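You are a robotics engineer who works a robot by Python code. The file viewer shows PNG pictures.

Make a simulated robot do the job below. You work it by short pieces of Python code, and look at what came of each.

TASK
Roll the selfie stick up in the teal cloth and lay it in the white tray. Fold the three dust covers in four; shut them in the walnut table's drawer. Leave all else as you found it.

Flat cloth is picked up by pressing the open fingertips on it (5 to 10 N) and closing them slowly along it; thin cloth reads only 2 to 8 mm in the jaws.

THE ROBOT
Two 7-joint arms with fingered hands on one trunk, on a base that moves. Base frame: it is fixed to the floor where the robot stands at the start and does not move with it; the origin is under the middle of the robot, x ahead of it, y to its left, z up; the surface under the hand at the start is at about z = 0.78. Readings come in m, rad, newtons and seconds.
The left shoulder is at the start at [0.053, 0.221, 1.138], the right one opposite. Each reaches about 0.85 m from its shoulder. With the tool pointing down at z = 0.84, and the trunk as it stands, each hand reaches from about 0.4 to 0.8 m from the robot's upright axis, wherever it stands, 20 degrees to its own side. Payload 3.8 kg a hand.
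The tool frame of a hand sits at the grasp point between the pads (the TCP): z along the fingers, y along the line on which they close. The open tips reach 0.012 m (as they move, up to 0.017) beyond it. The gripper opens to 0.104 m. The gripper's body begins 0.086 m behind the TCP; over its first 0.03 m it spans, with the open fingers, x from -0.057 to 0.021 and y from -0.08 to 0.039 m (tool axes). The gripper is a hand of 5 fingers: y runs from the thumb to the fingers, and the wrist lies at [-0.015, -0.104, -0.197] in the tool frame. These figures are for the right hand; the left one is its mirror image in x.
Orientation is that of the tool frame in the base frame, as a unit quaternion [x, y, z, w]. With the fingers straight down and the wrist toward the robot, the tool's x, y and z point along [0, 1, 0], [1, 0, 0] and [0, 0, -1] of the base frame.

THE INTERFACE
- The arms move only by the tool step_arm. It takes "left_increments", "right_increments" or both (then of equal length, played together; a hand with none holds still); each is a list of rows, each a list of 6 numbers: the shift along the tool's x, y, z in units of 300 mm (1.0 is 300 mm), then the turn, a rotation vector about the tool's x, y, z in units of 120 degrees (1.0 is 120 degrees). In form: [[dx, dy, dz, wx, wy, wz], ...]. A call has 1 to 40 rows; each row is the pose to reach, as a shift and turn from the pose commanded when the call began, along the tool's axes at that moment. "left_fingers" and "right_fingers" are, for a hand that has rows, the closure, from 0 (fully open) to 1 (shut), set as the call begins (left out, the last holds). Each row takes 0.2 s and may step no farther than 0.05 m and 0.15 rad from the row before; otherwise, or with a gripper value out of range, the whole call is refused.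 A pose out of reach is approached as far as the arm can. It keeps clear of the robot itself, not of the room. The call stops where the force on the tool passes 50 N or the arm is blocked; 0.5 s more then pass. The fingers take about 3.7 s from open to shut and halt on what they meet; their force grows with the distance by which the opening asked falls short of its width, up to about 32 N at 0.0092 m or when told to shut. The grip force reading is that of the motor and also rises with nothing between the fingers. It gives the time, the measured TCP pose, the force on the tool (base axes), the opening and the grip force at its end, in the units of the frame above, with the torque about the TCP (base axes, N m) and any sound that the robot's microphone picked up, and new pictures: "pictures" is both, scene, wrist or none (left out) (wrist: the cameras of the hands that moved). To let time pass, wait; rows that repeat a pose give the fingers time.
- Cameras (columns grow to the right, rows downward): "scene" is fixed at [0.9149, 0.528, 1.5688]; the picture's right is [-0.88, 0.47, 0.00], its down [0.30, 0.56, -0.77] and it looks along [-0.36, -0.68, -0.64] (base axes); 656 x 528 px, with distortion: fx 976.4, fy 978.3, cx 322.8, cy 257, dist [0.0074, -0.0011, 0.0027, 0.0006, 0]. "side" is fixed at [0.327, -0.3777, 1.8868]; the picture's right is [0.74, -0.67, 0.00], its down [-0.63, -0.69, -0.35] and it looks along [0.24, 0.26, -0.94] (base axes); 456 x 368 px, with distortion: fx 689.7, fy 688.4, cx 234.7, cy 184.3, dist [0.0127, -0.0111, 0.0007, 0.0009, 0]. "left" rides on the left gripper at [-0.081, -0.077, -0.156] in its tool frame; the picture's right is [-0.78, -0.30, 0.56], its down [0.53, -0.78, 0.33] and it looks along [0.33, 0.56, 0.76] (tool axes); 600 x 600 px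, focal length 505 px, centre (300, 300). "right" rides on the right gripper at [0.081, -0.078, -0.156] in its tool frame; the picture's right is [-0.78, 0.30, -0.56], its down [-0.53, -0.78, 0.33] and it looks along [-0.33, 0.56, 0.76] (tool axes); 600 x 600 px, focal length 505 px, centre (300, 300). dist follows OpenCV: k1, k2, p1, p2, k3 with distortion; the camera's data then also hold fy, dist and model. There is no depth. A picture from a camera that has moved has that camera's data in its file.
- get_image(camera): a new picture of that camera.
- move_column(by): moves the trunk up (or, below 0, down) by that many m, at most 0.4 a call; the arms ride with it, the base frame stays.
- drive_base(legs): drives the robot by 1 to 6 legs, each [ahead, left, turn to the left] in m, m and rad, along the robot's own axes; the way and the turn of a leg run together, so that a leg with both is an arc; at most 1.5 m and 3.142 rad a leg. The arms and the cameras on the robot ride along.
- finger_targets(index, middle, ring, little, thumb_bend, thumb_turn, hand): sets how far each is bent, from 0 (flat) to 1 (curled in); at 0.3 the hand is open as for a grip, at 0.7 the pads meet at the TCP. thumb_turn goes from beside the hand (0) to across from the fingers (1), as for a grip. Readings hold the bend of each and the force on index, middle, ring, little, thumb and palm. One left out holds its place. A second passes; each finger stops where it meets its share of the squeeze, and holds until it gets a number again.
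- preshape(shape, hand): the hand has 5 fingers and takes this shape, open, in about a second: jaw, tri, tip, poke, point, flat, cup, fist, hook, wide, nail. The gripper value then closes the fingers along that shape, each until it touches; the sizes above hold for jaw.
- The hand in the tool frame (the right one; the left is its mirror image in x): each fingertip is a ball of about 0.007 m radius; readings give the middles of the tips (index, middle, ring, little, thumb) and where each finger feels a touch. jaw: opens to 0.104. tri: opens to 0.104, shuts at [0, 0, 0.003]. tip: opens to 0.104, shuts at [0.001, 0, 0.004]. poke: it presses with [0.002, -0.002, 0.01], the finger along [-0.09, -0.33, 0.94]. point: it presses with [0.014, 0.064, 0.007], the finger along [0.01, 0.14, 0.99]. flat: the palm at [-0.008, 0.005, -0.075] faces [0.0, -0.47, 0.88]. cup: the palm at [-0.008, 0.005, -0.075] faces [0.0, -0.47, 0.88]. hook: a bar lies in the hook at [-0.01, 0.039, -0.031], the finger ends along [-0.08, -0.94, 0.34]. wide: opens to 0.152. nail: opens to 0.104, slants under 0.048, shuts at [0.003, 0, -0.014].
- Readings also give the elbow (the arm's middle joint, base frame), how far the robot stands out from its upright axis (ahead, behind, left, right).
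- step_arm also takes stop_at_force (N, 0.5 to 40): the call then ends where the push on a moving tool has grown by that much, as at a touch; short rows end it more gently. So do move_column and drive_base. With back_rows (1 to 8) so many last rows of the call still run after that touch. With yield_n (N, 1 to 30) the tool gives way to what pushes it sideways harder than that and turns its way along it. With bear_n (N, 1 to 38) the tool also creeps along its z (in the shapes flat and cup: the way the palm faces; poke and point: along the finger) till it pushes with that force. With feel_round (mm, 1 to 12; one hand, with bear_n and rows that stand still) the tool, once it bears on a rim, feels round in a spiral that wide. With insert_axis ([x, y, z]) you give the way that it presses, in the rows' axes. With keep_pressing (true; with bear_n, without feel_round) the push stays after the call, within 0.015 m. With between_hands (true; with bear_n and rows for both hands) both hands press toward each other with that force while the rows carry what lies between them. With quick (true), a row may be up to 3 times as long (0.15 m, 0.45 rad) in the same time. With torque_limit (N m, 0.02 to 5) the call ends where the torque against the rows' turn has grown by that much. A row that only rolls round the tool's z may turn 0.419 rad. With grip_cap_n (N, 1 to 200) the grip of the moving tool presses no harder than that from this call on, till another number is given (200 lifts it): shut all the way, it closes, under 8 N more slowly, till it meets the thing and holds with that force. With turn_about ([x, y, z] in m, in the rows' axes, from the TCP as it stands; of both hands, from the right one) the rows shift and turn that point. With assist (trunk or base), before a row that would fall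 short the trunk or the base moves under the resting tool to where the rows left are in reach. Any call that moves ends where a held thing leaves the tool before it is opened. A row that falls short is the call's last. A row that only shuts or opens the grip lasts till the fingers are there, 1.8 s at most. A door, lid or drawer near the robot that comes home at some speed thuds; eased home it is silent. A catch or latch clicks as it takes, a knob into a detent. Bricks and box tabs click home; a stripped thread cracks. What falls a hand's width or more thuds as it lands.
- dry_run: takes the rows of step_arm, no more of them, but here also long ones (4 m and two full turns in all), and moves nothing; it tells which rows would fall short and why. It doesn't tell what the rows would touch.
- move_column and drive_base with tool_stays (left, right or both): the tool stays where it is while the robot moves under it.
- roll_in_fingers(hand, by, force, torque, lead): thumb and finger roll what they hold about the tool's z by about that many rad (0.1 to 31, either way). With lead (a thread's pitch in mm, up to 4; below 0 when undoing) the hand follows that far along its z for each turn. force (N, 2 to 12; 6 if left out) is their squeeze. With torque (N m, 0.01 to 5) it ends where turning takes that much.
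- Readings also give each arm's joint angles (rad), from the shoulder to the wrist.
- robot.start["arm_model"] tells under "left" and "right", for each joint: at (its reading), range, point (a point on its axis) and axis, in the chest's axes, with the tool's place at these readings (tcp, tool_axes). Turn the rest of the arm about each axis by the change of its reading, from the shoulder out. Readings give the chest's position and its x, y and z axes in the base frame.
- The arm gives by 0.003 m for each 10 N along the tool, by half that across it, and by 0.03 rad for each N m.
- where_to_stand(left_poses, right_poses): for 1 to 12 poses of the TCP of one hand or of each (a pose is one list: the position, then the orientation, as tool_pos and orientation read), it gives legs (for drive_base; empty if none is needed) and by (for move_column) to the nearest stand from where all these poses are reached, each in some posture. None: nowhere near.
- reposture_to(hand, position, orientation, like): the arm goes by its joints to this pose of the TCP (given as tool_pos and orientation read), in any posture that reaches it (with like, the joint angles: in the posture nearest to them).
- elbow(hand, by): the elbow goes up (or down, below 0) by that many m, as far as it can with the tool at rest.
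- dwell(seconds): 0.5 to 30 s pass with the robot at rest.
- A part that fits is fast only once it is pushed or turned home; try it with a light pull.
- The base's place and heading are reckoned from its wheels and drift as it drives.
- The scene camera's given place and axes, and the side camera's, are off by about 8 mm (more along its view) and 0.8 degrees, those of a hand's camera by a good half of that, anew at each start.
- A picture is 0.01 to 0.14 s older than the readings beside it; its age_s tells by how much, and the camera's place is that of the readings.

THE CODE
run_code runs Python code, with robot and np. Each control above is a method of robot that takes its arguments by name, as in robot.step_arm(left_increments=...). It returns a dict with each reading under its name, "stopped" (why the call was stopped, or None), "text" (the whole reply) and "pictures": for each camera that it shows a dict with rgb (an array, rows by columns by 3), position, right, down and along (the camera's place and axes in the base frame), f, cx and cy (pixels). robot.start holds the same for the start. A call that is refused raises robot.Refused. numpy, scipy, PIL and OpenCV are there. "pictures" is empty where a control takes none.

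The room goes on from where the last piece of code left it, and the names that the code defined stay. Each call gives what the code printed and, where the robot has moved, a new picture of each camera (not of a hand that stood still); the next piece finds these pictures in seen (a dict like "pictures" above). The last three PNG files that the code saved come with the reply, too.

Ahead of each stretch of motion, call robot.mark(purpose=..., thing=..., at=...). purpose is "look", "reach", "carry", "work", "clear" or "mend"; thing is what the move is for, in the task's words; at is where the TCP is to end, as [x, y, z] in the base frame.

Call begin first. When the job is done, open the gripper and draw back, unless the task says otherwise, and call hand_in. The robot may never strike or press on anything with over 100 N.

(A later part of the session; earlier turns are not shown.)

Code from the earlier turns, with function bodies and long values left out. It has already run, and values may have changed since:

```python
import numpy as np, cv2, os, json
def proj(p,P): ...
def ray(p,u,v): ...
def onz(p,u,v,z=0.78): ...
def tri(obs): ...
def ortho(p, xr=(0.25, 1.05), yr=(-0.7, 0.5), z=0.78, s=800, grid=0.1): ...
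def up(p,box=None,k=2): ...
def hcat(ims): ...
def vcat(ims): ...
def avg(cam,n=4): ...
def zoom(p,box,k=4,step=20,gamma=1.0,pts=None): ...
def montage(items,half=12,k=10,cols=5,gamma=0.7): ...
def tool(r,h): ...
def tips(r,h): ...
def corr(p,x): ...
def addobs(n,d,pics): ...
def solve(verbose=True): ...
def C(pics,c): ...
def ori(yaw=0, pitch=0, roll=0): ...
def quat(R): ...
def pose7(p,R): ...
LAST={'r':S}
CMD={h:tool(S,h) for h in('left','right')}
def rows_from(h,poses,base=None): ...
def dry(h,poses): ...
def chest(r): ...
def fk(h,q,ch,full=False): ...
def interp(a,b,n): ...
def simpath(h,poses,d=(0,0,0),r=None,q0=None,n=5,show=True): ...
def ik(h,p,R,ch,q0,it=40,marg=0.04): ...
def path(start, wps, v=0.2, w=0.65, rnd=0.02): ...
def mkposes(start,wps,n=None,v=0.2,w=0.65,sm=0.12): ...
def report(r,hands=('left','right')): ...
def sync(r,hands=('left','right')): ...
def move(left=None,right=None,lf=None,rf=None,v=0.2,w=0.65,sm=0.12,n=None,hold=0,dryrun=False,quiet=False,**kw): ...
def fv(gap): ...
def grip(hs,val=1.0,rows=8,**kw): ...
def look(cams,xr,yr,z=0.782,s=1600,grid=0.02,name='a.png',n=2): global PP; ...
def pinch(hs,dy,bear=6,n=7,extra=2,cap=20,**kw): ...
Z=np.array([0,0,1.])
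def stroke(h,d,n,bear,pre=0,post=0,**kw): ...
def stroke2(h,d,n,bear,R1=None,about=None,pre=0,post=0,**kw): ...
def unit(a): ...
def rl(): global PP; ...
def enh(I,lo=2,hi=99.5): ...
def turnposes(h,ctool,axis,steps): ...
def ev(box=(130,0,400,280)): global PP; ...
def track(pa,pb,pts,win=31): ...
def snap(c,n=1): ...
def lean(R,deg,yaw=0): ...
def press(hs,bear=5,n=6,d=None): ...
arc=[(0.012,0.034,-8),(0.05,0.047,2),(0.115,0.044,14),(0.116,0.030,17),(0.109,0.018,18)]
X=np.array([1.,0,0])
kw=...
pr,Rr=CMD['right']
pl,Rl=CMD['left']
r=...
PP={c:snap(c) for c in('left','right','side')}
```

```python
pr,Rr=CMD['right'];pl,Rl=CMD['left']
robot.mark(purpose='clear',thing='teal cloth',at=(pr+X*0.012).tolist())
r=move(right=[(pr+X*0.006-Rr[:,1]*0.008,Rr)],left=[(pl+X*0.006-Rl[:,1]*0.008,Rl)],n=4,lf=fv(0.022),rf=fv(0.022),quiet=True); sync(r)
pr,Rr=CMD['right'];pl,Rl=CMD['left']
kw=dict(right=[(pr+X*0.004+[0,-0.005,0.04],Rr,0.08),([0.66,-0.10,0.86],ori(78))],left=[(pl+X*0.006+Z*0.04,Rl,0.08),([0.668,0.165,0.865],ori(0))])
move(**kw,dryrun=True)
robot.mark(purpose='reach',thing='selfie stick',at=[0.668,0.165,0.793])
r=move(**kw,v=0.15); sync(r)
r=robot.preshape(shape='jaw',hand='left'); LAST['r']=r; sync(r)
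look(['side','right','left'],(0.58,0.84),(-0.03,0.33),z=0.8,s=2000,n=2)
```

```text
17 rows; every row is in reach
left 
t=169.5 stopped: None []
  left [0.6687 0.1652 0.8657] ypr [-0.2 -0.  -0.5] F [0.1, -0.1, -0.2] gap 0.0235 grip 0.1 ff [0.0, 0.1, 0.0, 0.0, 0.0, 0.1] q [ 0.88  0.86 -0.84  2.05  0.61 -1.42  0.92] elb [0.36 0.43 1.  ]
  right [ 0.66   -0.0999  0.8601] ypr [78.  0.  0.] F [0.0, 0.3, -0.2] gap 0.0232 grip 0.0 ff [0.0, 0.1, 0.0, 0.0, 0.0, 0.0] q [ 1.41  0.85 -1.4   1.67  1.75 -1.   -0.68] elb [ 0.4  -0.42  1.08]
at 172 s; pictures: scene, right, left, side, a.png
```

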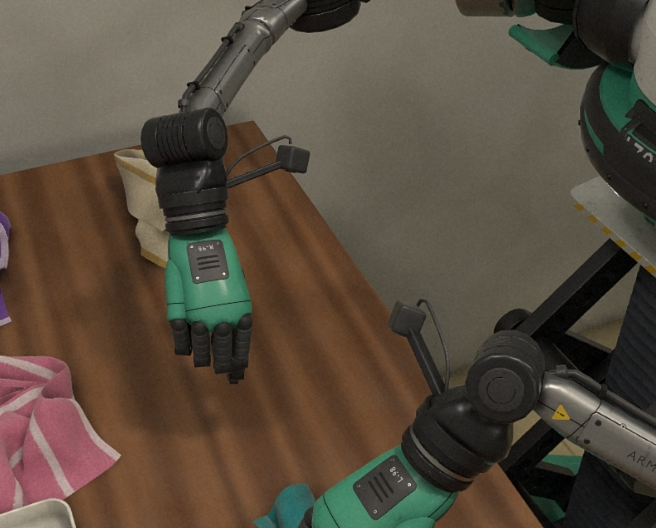

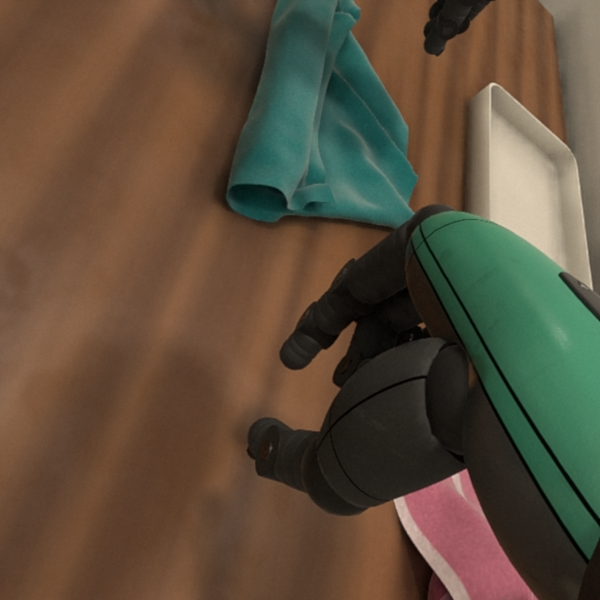

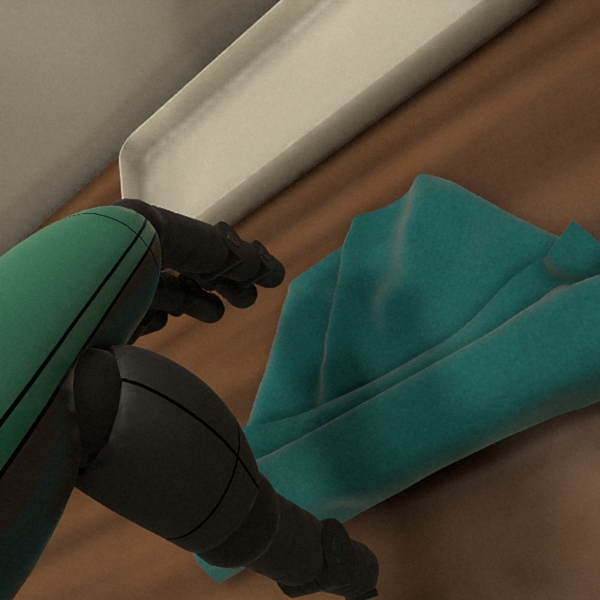

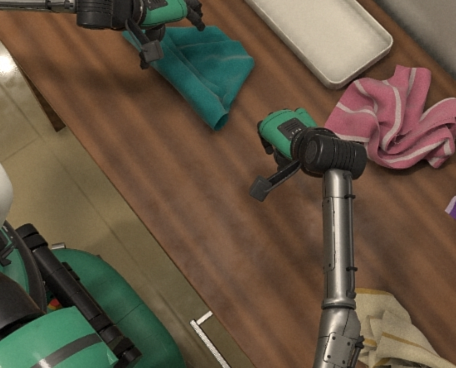

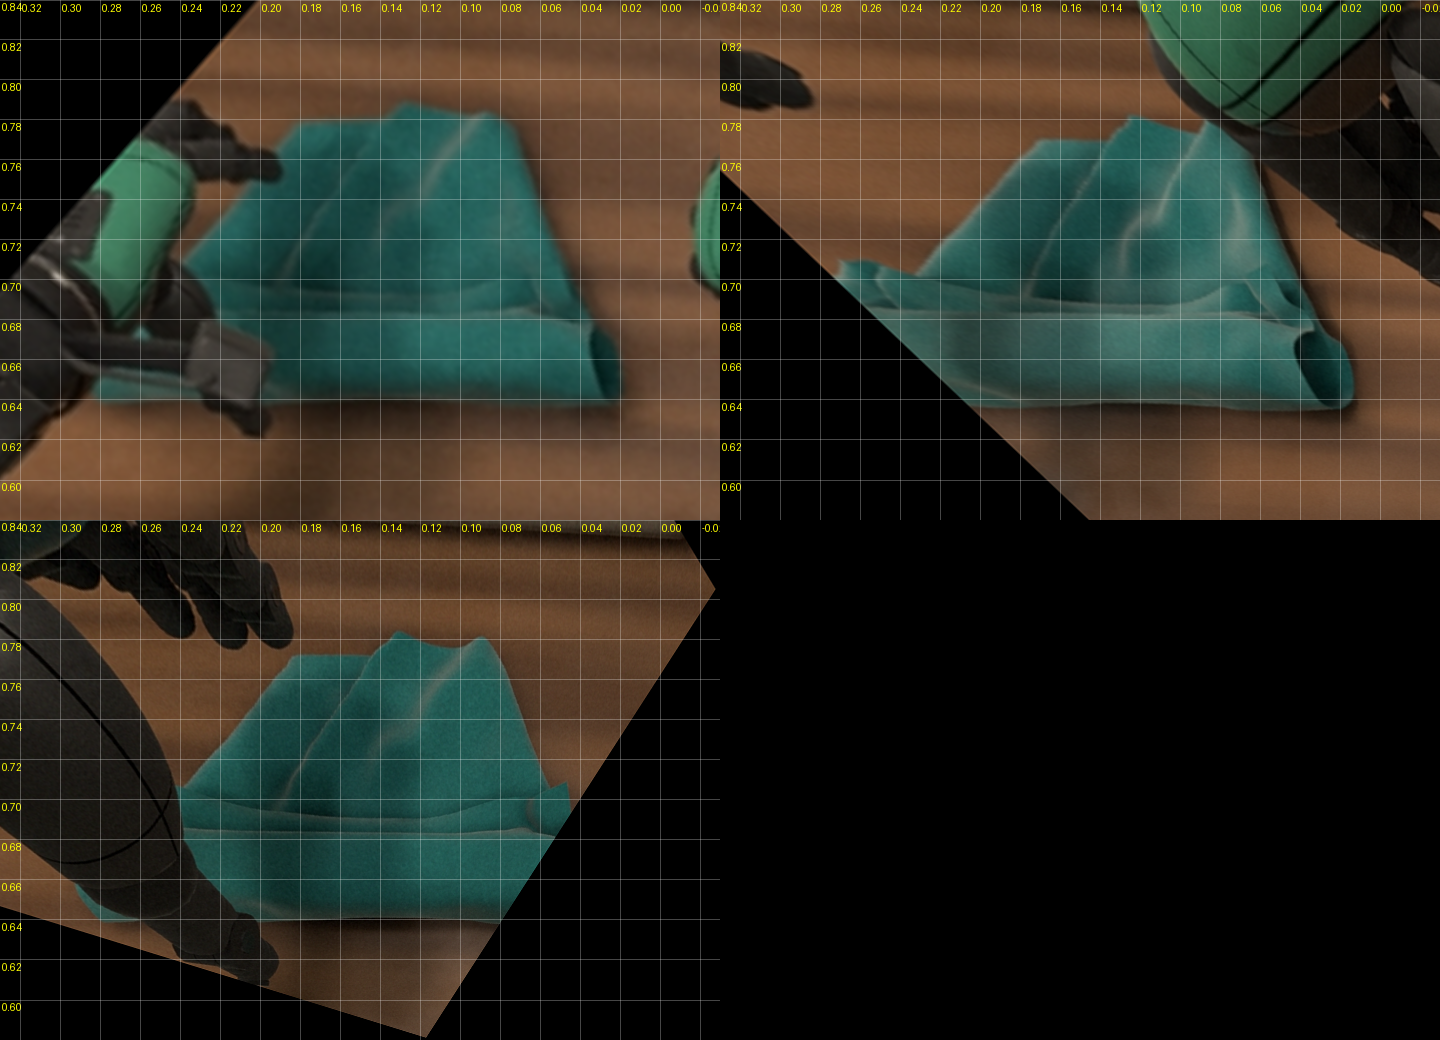

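```python
G=np.array([0.661,0.163,0.7935])
robot.mark(purpose='reach',thing='selfie stick',at=G.tolist())
r=move(left=[(G+Z*0.025,ori(-4,4)),(G+Z*0.002,ori(-4,5),0.04)],v=0.05,lf=fv(0.062),quiet=True)
r=move(left=[(G,ori(-4,10))],n=7,hold=6,lf=1.0,grip_cap_n=18,sm=0.03); sync(r)
print(r['left_fingertips'],r.get('left_touch'))
if r['left_grip_force']>12:
    p,R=CMD['left']
    wp=[(p+Z*0.03,ori(-4,5),0.06),(p+[0.05,0,0.15],ori(-4,-10))]
    robot.mark(purpose='work',thing='teal cloth',at=wp[-1][0].tolist())
    r=move(left=wp,v=0.12); sync(r)
```

```text
t=179.0 stopped: None []
  left [0.6612 0.1632 0.7958] ypr [-3.9 10.   0.2] F [0.2, -0.3, 3.0] gap 0.0183 grip 18.0 ff [0.6, 0.6, 0.1, 0.0, 2.2, 0.0] q [ 0.85  0.79 -0.9   1.88  0.68 -1.38  0.79] elb [0.36 0.41 0.98]
[[-0.0042, 0.0156, 0.0034], [0.011, 0.0119, 0.0042], [0.0278, 0.0084, 0.0019], [0.042, 0.0081, -0.0119], [-0.0011, -0.0303, 0.0035]] [[-0.0064, 0.0087, 0.0047], [0.0101, 0.0058, 0.0046], None, None, [-0.0001, -0.0234, 0.0021]]
t=181.3 stopped: None []
  left [0.711  0.1634 0.9447] ypr [-3.7 -9.9 -0. ] F [0.2, -0.2, -1.4] gap 0.0099 grip 17.9 ff [1.5, 0.8, 0.6, 0.0, 2.6, 0.1] q [ 0.98  0.83 -0.78  2.04  0.6  -1.38  0.82] elb [0.37 0.42 1.01]
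at 182 s; pictures: scene, left, side
```

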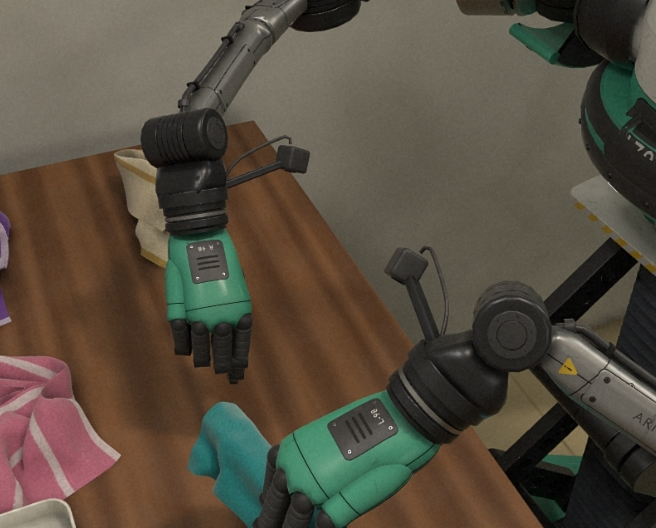

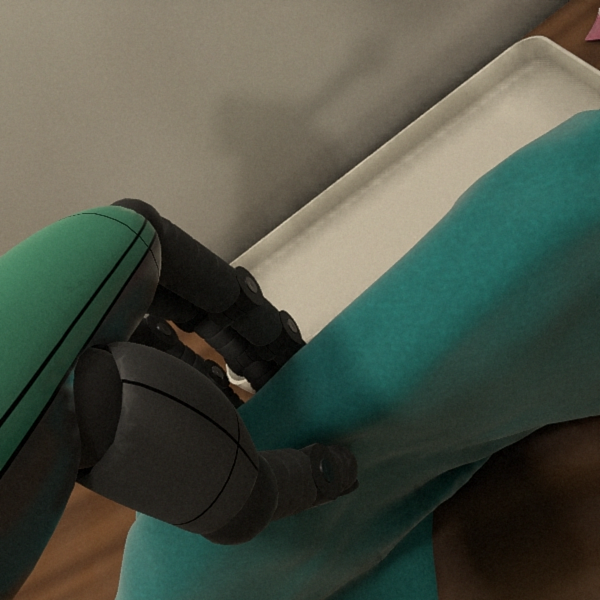

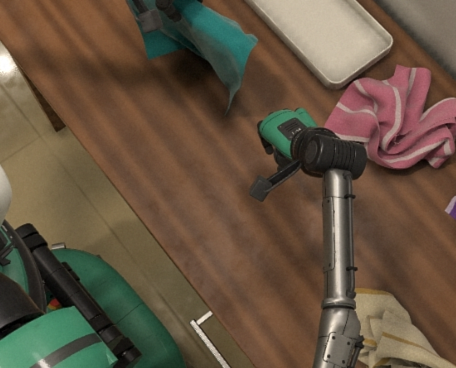

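```python
PP={c:snap(c,2) for c in('right','side')}
hcat([up(PP['right'],k=1.4),enh(zoom(PP['side'],(110,0,280,140),5,step=10))]).save('a.png')
print(LAST['r']['left_fingertips'])
```

```text
[[-0.0051, 0.0138, 0.0069], [0.0103, 0.0107, 0.0058], [0.0282, 0.0057, -0.0001], [0.0436, 0.0027, -0.012], [-0.0041, -0.0285, 0.0044]]
at 182 s; pictures: a.png
```

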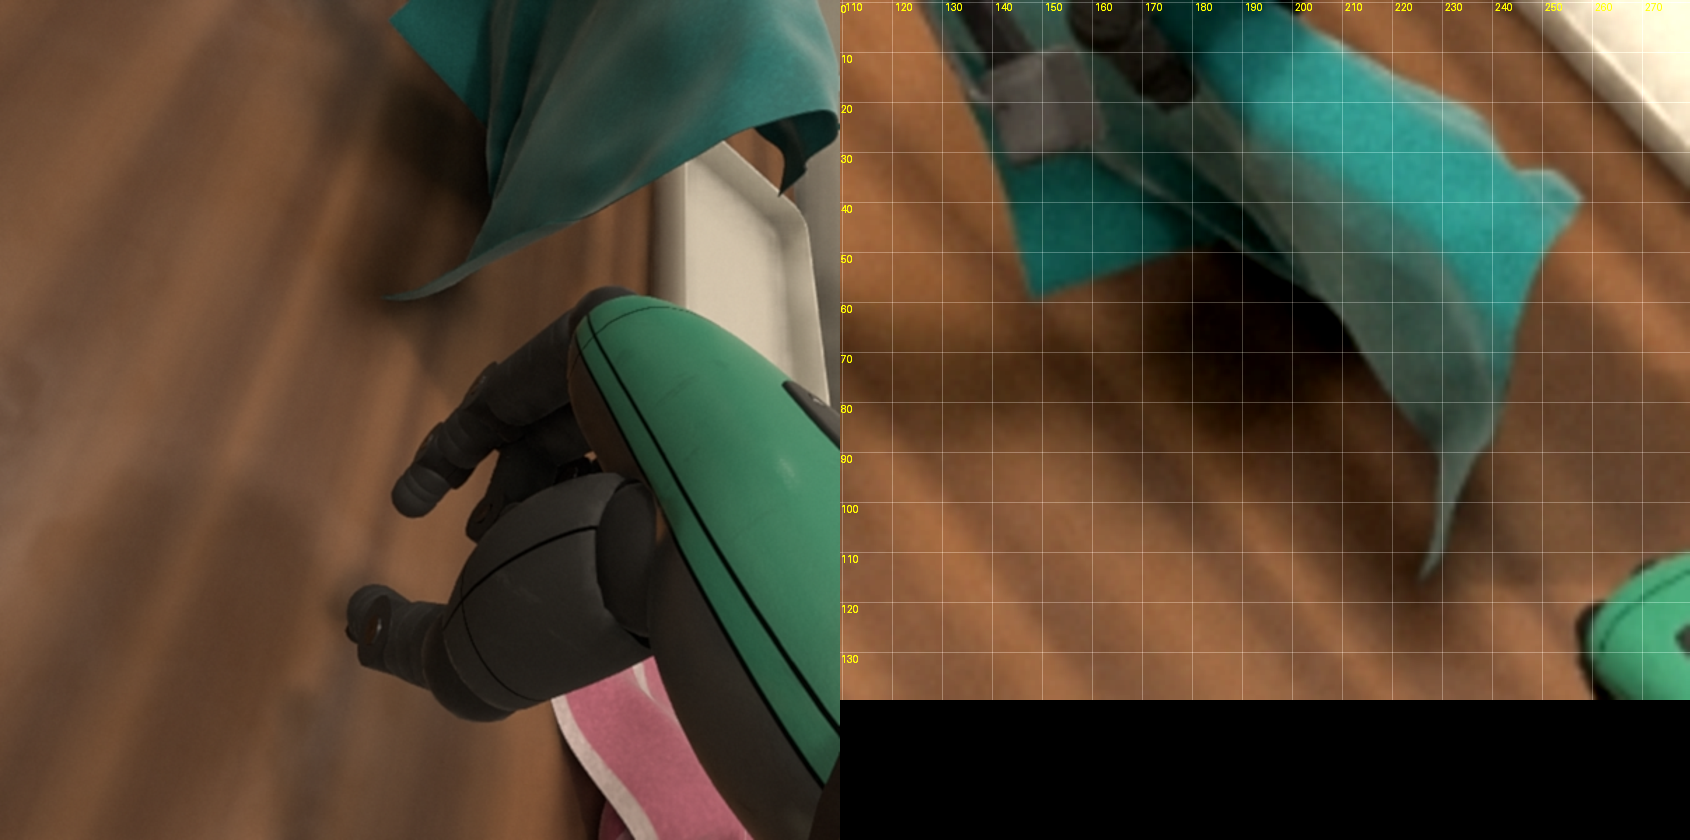

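```python
p,R=CMD['left']
wp=[(p+[0.07,0,0.065],ori(-6,-15))]
robot.mark(purpose='work',thing='teal cloth',at=wp[-1][0].tolist())
r=move(left=wp,v=0.1); sync(r)
PP={c:snap(c,2) for c in('right','side')}
hcat([up(PP['right'],k=1.4),enh(zoom(PP['side'],(130,0,300,140),5,step=10))]).save('a.png')
```

```text
t=183.5 stopped: None []
  left [0.7813 0.1629 1.0091] ypr [ -6.  -15.1  -0.1] F [0.2, -0.1, -1.5] gap 0.0099 grip 18.1 ff [1.5, 0.8, 0.6, 0.0, 2.5, 0.1] q [ 1.18  0.72 -0.77  1.8   0.65 -1.32  0.66] elb [0.41 0.4  1.03]
at 185 s; pictures: scene, left, side, a.png
```

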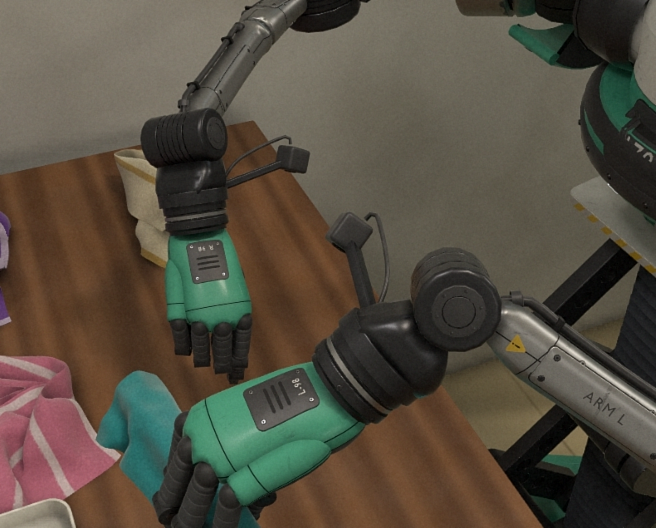

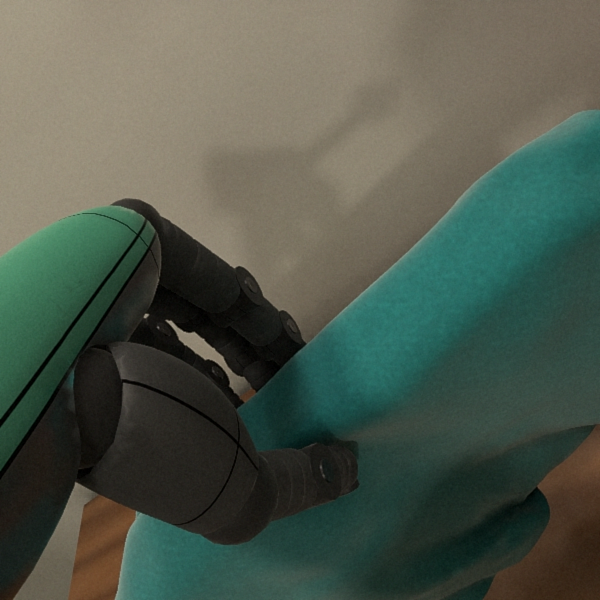

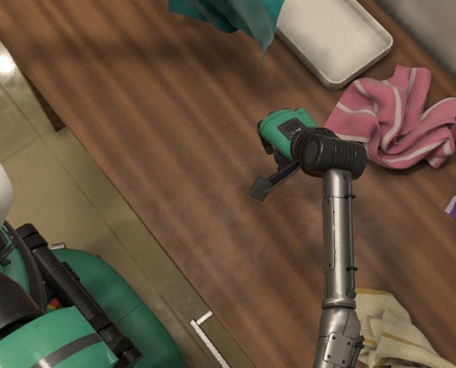

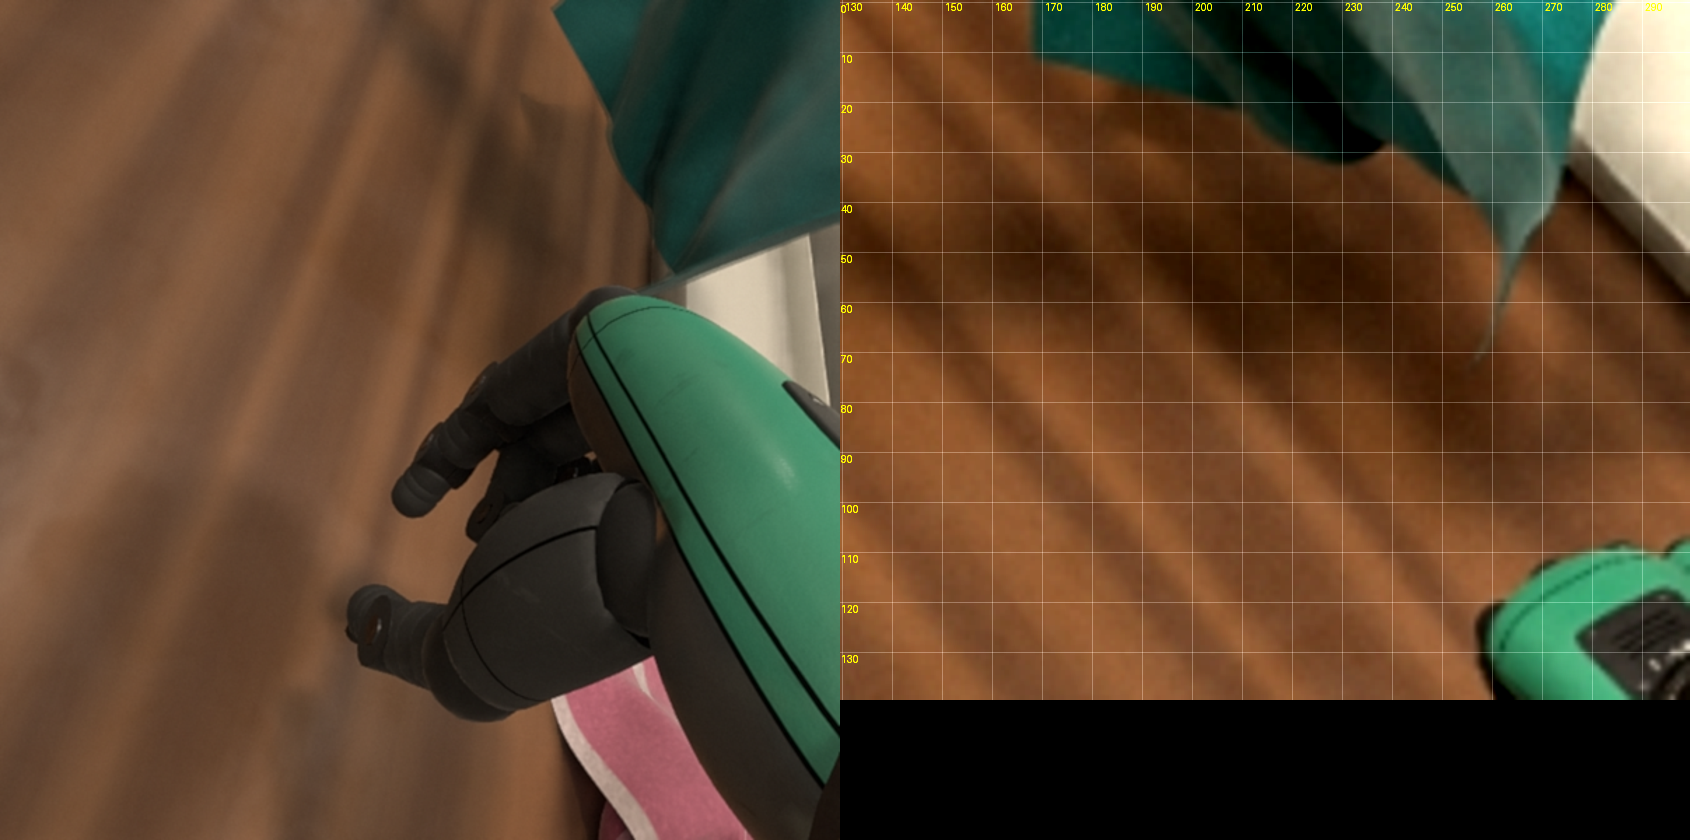

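```python
print(tri([(PP['side'],168,11),(PP['right'],395,7)]))
print(tri([(PP['side'],238,28),(PP['right'],483,195)]))
print(tri([(PP['side'],211,22),(PP['right'],437,90)]))
p,R=CMD['left']; c=p+R@np.array([0,-0.008,0.004]); print(c)
```

```text
(array([0.7218, 0.2432, 0.8314]), [0.025677337122046107, 0.06970507802520536])
(array([0.8046, 0.1197, 0.8326]), [10.764215654423639, 25.285807422428313])
(array([0.7612, 0.1708, 0.8388]), [0.13183626421341882, 0.27000721888543455])
[0.7747 0.1636 1.0032]
at 185 s; pictures: none, as the robot has not moved
```

```python
ct=np.array([0,-0.008,0.004])
def cp(c,R): return (np.asarray(c)-R@ct,R)
wp=[cp([0.815,0.155,0.965],ori(-8,-20)),cp([0.81,0.155,0.94],ori(-8,-20)),cp([0.745,0.157,0.915],ori(-8,-18)),cp([0.65,0.16,0.84],ori(-8,-12)),cp([0.606,0.162,0.80],ori(-8,-8))]
move(left=wp,v=0.12,dryrun=True)
robot.mark(purpose='work',thing='teal cloth',at=wp[-1][0].tolist())
r=move(left=wp,v=0.12); sync(r)
look(['side','right'],(0.54,0.84),(-0.03,0.33),z=0.783,s=2000,n=2)
```

```text
16 rows; every row is in reach
left 
t=188.5 stopped: None []
  left [0.613  0.162  0.8061] ypr [-8.1 -7.9  0.4] F [0.3, -0.2, -1.2] gap 0.0099 grip 18.1 ff [1.3, 0.7, 0.5, 0.0, 2.6, 0.0] q [ 0.59  1.03 -0.88  2.25  0.32 -1.13  1.01] elb [0.29 0.46 0.99]
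at 189 s; pictures: scene, left, side, a.png
```

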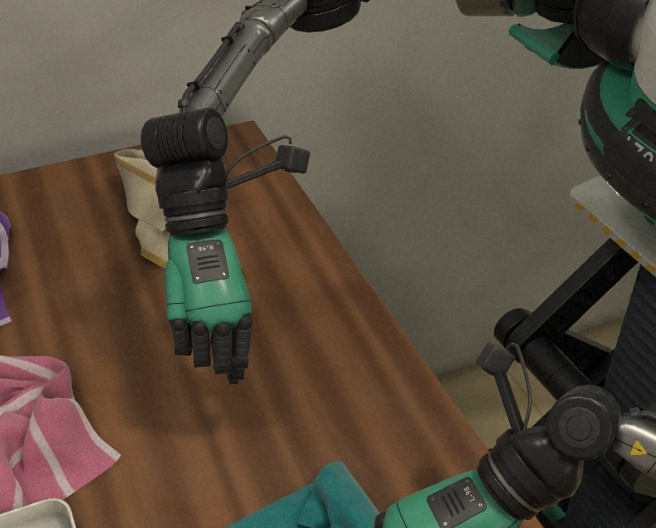

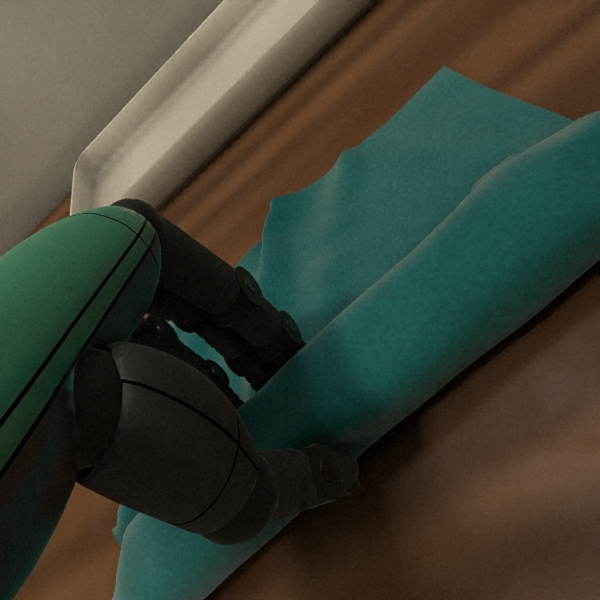

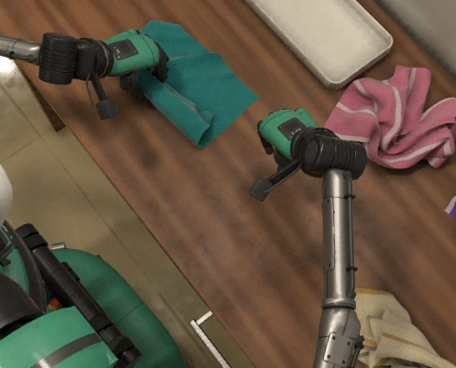

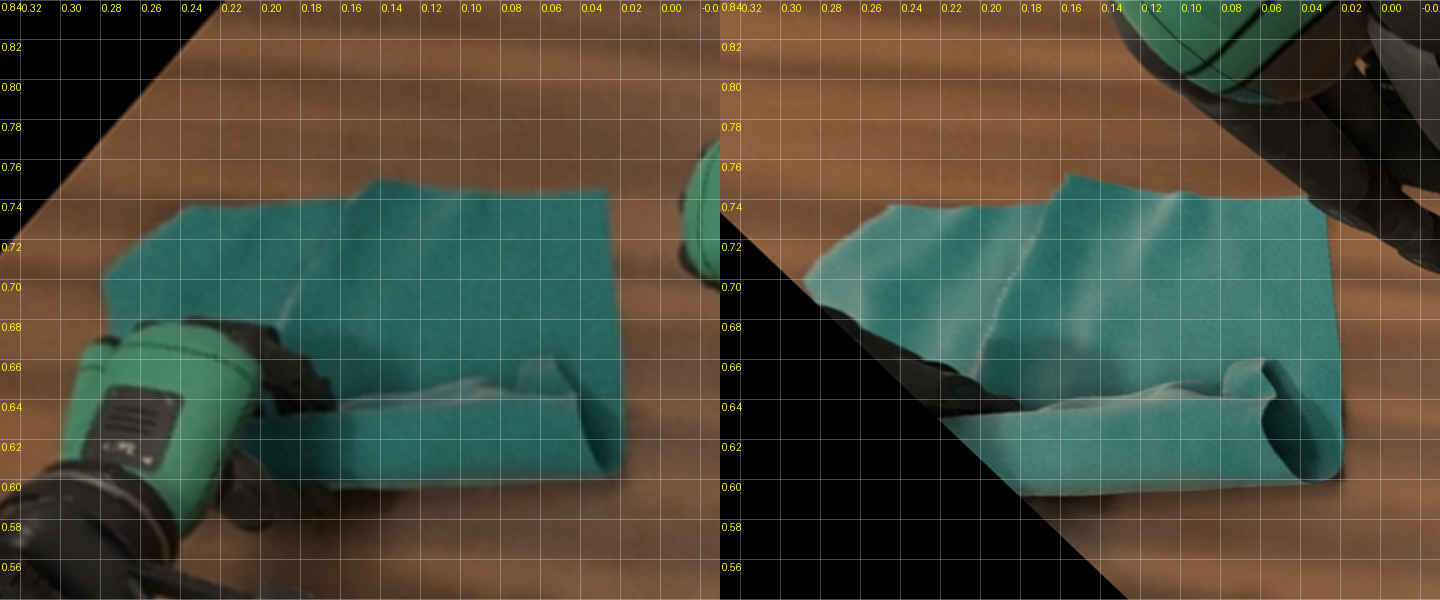

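```python
p,R=CMD['left']
robot.mark(purpose='work',thing='teal cloth',at=(p-Z*0.01).tolist())
r=move(left=[(p-Z*0.0095-X*0.004,ori(-8,-5))],v=0.03,sm=0.04); sync(r)
robot.mark(purpose='clear',thing='selfie stick',at=(p+Z*0.05).tolist())
r=grip(['left'],fv(0.052),rows=2); sync(r)
p,R=CMD['left']
PR=np.array([0.731,0.062,0.802]);PL=np.array([0.723,0.226,0.797])
RR=lean(ori(88),3);RL=lean(ori(-80),6)
robot.mark(purpose='reach',thing='teal cloth',at=PL.tolist())
kw=dict(left=[(p+Z*0.045,R,0.1),(PL+[0,0.005,0.055],RL)],right=[(PR+[0,-0.02,0.045],RR)])
move(**kw,dryrun=True)
r=move(**kw,v=0.15,rf=fv(0.036)); sync(r)
r=robot.preshape(shape='tip',hand='left'); LAST['r']=r; sync(r)
look(['side','right','left'],(0.54,0.82),(-0.03,0.33),z=0.783,s=2000,n=1)
```

```text
t=189.6 stopped: None []
  left [0.6104 0.1614 0.8017] ypr [-8.1 -5.2 -0.3] F [2.8, 0.5, 10.0] gap 0.0099 grip 17.8 ff [1.5, 0.9, 0.7, 0.0, 2.6, 0.1] q [ 0.61  1.02 -0.88  2.23  0.39 -1.15  0.98] elb [0.29 0.46 0.99]
t=191.9 stopped: None []
  left [0.6105 0.161  0.8023] ypr [-8.1 -5.1 -0.4] F [0.3, -0.3, -0.1] gap 0.0513 grip 0.0 ff [0.0, 0.1, 0.0, 0.1, 0.1, 0.0] q [ 0.61  1.02 -0.87  2.23  0.39 -1.15  0.98] elb [0.29 0.46 0.99]
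14 rows; every row is in reach
left 
t=195.2 stopped: None []
  left [0.7211 0.232  0.8462] ypr [-80.1   0.9  -5.9] F [0.2, -0.3, -0.1] gap 0.0513 grip 0.1 ff [0.0, 0.0, 0.0, 0.0, 0.0, 0.0] q [ 1.16  0.69 -0.84  1.11  1.65 -1.49 -1.12] elb [0.41 0.39 1.03]
  right [0.7304 0.0421 0.8478] ypr [88.  -0.1  3.1] F [0.4, -0.2, -0.1] gap 0.0354 grip 0.0 ff [0.1, 0.0, 0.1, 0.0, 0.0, 0.0] q [ 1.46  0.2  -1.37  0.91  1.83 -1.15 -0.96] elb [ 0.48 -0.25  1.07]
at 198 s; pictures: scene, right, left, side, a.png
```

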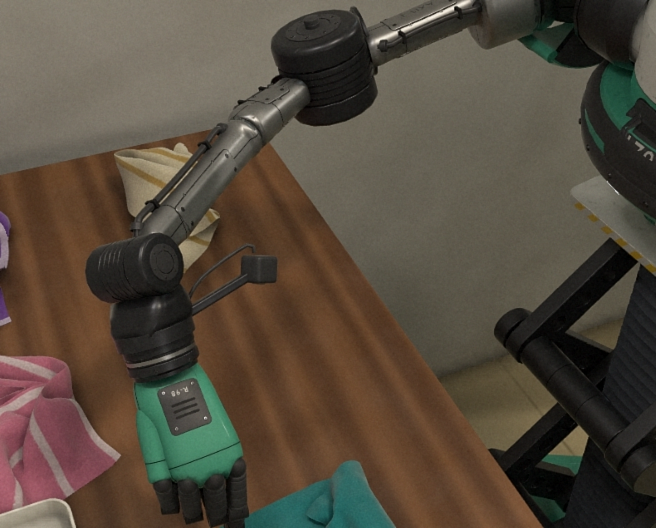

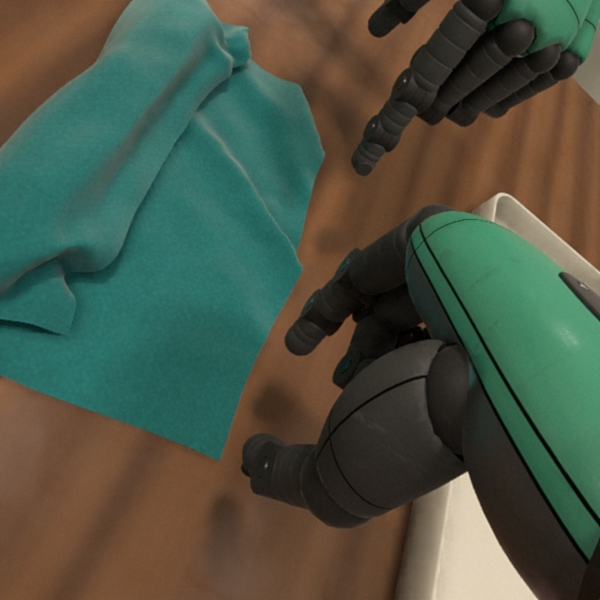

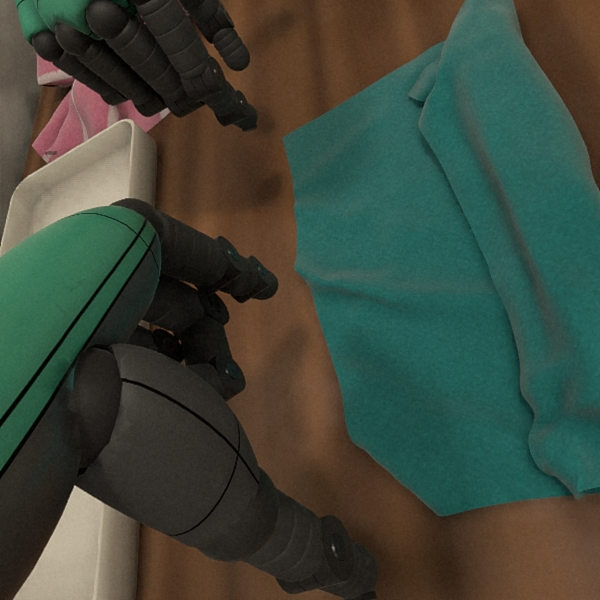

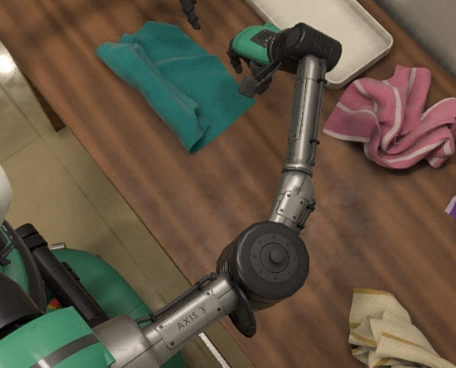

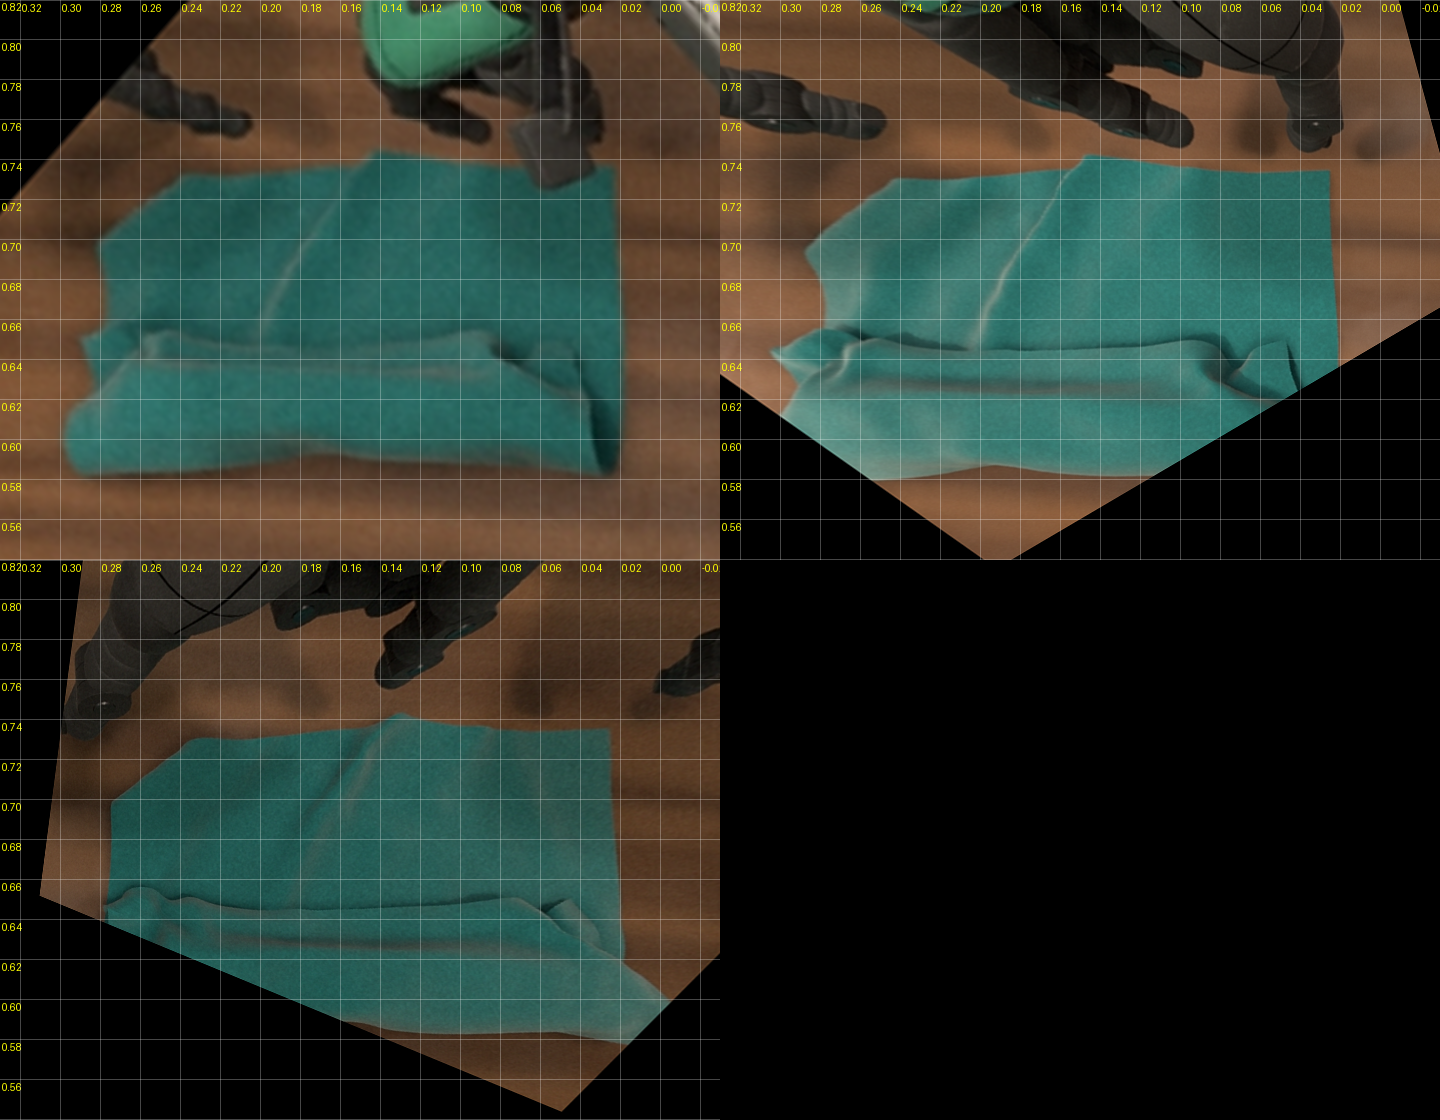

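```python
PR=np.array([0.726,0.060,0.800]);PL=np.array([0.719,0.221,0.795])
robot.mark(purpose='reach',thing='teal cloth',at=PL.tolist())
r=move(left=[(PL+Z*0.02,RL),(PL,RL)],right=[(PR+Z*0.02,RR),(PR,RR)],n=11,lf=fv(0.036),quiet=True); sync(r)
print(r['left_finger_gap'])
r=press(['left','right'],5,4,{'right':[0,0,-0.004],'left':[0,0,-0.005]})
r=pinch(['left','right'],0.010,bear=5,n=6,extra=2,cap=15)
```

```text
0.0351
t=201.9 stopped: None []
  left [0.7182 0.2206 0.7874] ypr [-80.    0.7  -5.7] F [0.0, -0.4, 4.6] gap 0.0362 grip 0.0 ff [0.1, 0.1, 0.1, 0.1, 0.0, 0.0] q [ 1.08  0.64 -0.85  1.04  1.62 -1.4  -1.2 ] elb [0.41 0.38 1.  ]
  right [0.7252 0.061  0.7928] ypr [87.9 -0.3  3. ] F [0.3, -0.6, 5.9] gap 0.0365 grip 0.1 ff [0.7, 0.0, 0.1, 0.0, 0.1, 0.1] q [ 1.37  0.1  -1.37  0.78  1.79 -1.09 -1.03] elb [ 0.48 -0.22  1.04]
t=204.0 stopped: None []
  left [0.7201 0.2112 0.7878] ypr [-80.    1.3  -5.9] F [-0.2, 0.0, 3.7] gap 0.0 grip 14.8 ff [0.1, 0.0, 0.0, 0.0, 0.0, 0.0] q [ 1.09  0.62 -0.86  1.04  1.6  -1.4  -1.18] elb [0.41 0.37 1.01]
  right [0.7254 0.0707 0.7937] ypr [87.9 -0.3  3. ] F [-0.8, -0.2, 6.3] gap 0.0 grip 9.7 ff [0.3, 0.1, 0.0, 0.0, 0.0, 0.0] q [ 1.37  0.07 -1.36  0.75  1.79 -1.09 -1.03] elb [ 0.48 -0.21  1.04]
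['left_fingertips: [[-0.0014, 0.0057, 0.0047], [0.0102, -0.0043, -0.0491], [0.0255, -0.0073, -0.0577], [0.0356, -0.0085, -0.0638], [0.0001, -0.0076, 0.0038]]', 'right_fingertips: [[0.0011, 0.0081, 0.0052], [-0.0089, -0.0032, -0.0474], [-0.0245, -0.0074, -0.055], [-0.0372, -0.0086, -0.0619], [0.0011, -0.0069, 0.0042]]', 'right_touch: [[0.0043, 0.0116, 0.0124], -, -, -, -]']
at 204 s; pictures: scene, right, left, side
```

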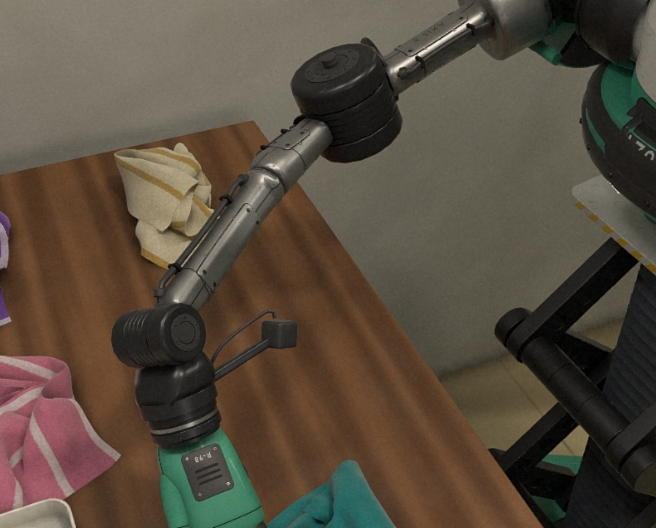

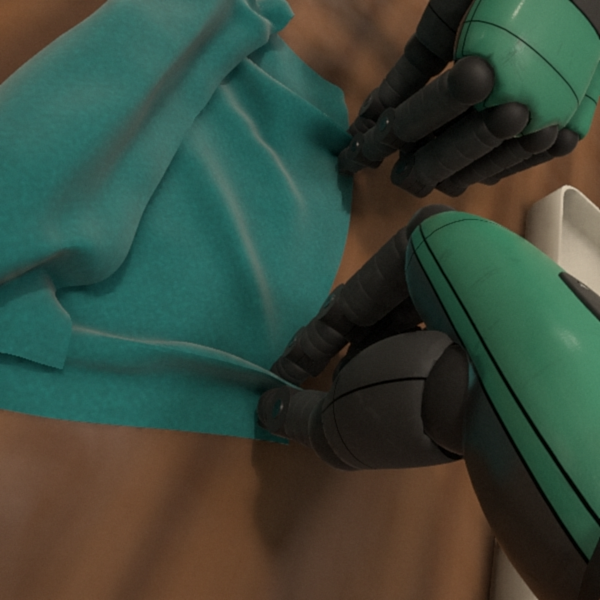

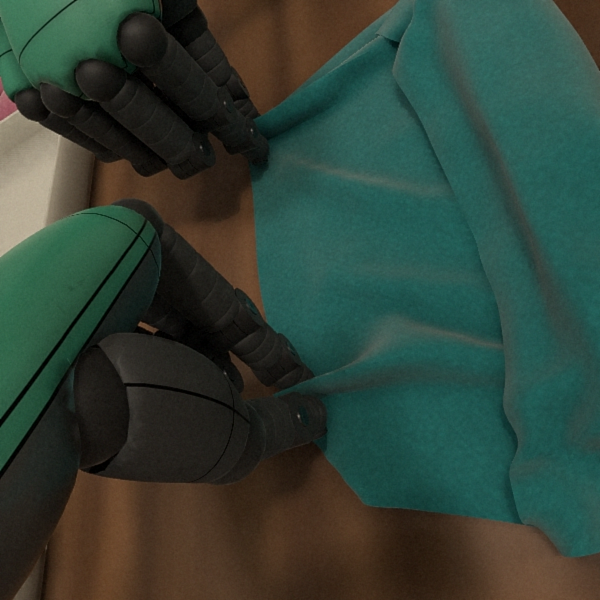

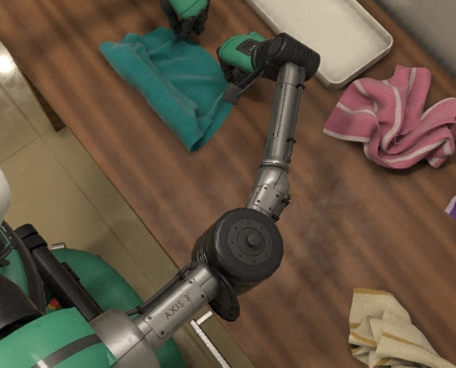

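```python
pr=CMD['right'][0].copy();pl=CMD['left'][0].copy()
arc=[(0.082,0.068,0),(0.02,0.098,-12),(-0.04,0.078,-25),(-0.072,0.036,-38),(-0.066,0.014,-40)]
kw=dict(right=[(np.array([0.612+a,pr[1]-0.001,pr[2]+b]),lean(ori(88),l)) for a,b,l in arc],left=[(np.array([0.609+a,pl[1]+0.001,pl[2]+b]),lean(ori(-80),l)) for a,b,l in arc])
move(**kw,v=0.08,dryrun=True)
robot.mark(purpose='work',thing='teal cloth',at=kw['right'][-1][0].tolist())
r=move(**kw,v=0.08); sync(r)
PP={c:snap(c) for c in('left','right','side')}
ortho(PP['side'],(0.5,0.76),(-0.03,0.33),z=0.79,s=2500,grid=0.02).save('a.png')
```

```text
20 rows; every row is in reach
left 
t=208.6 stopped: None []
  left [0.5426 0.2124 0.7995] ypr [-82.3  -6.7  39.3] F [0.8, -1.3, 0.1] gap 0.0 grip 15.0 ff [0.0, 0.0, 0.0, 0.2, 0.1, 0.0] q [ 0.8   1.61 -1.37  2.33  0.1  -0.09  0.14] elb [0.22 0.51 1.13]
  right [0.5459 0.0695 0.8049] ypr [ 88.6  -0.8 -39.8] F [0.9, 0.8, 1.0] gap 0.0 grip 15.1 ff [0.0, 0.0, 0.0, 0.1, 0.0, 0.0] q [ 1.21  0.59 -1.69  2.17  0.21 -0.91  0.15] elb [ 0.42 -0.36  1.01]
at 209 s; pictures: scene, right, left, side, a.png
```

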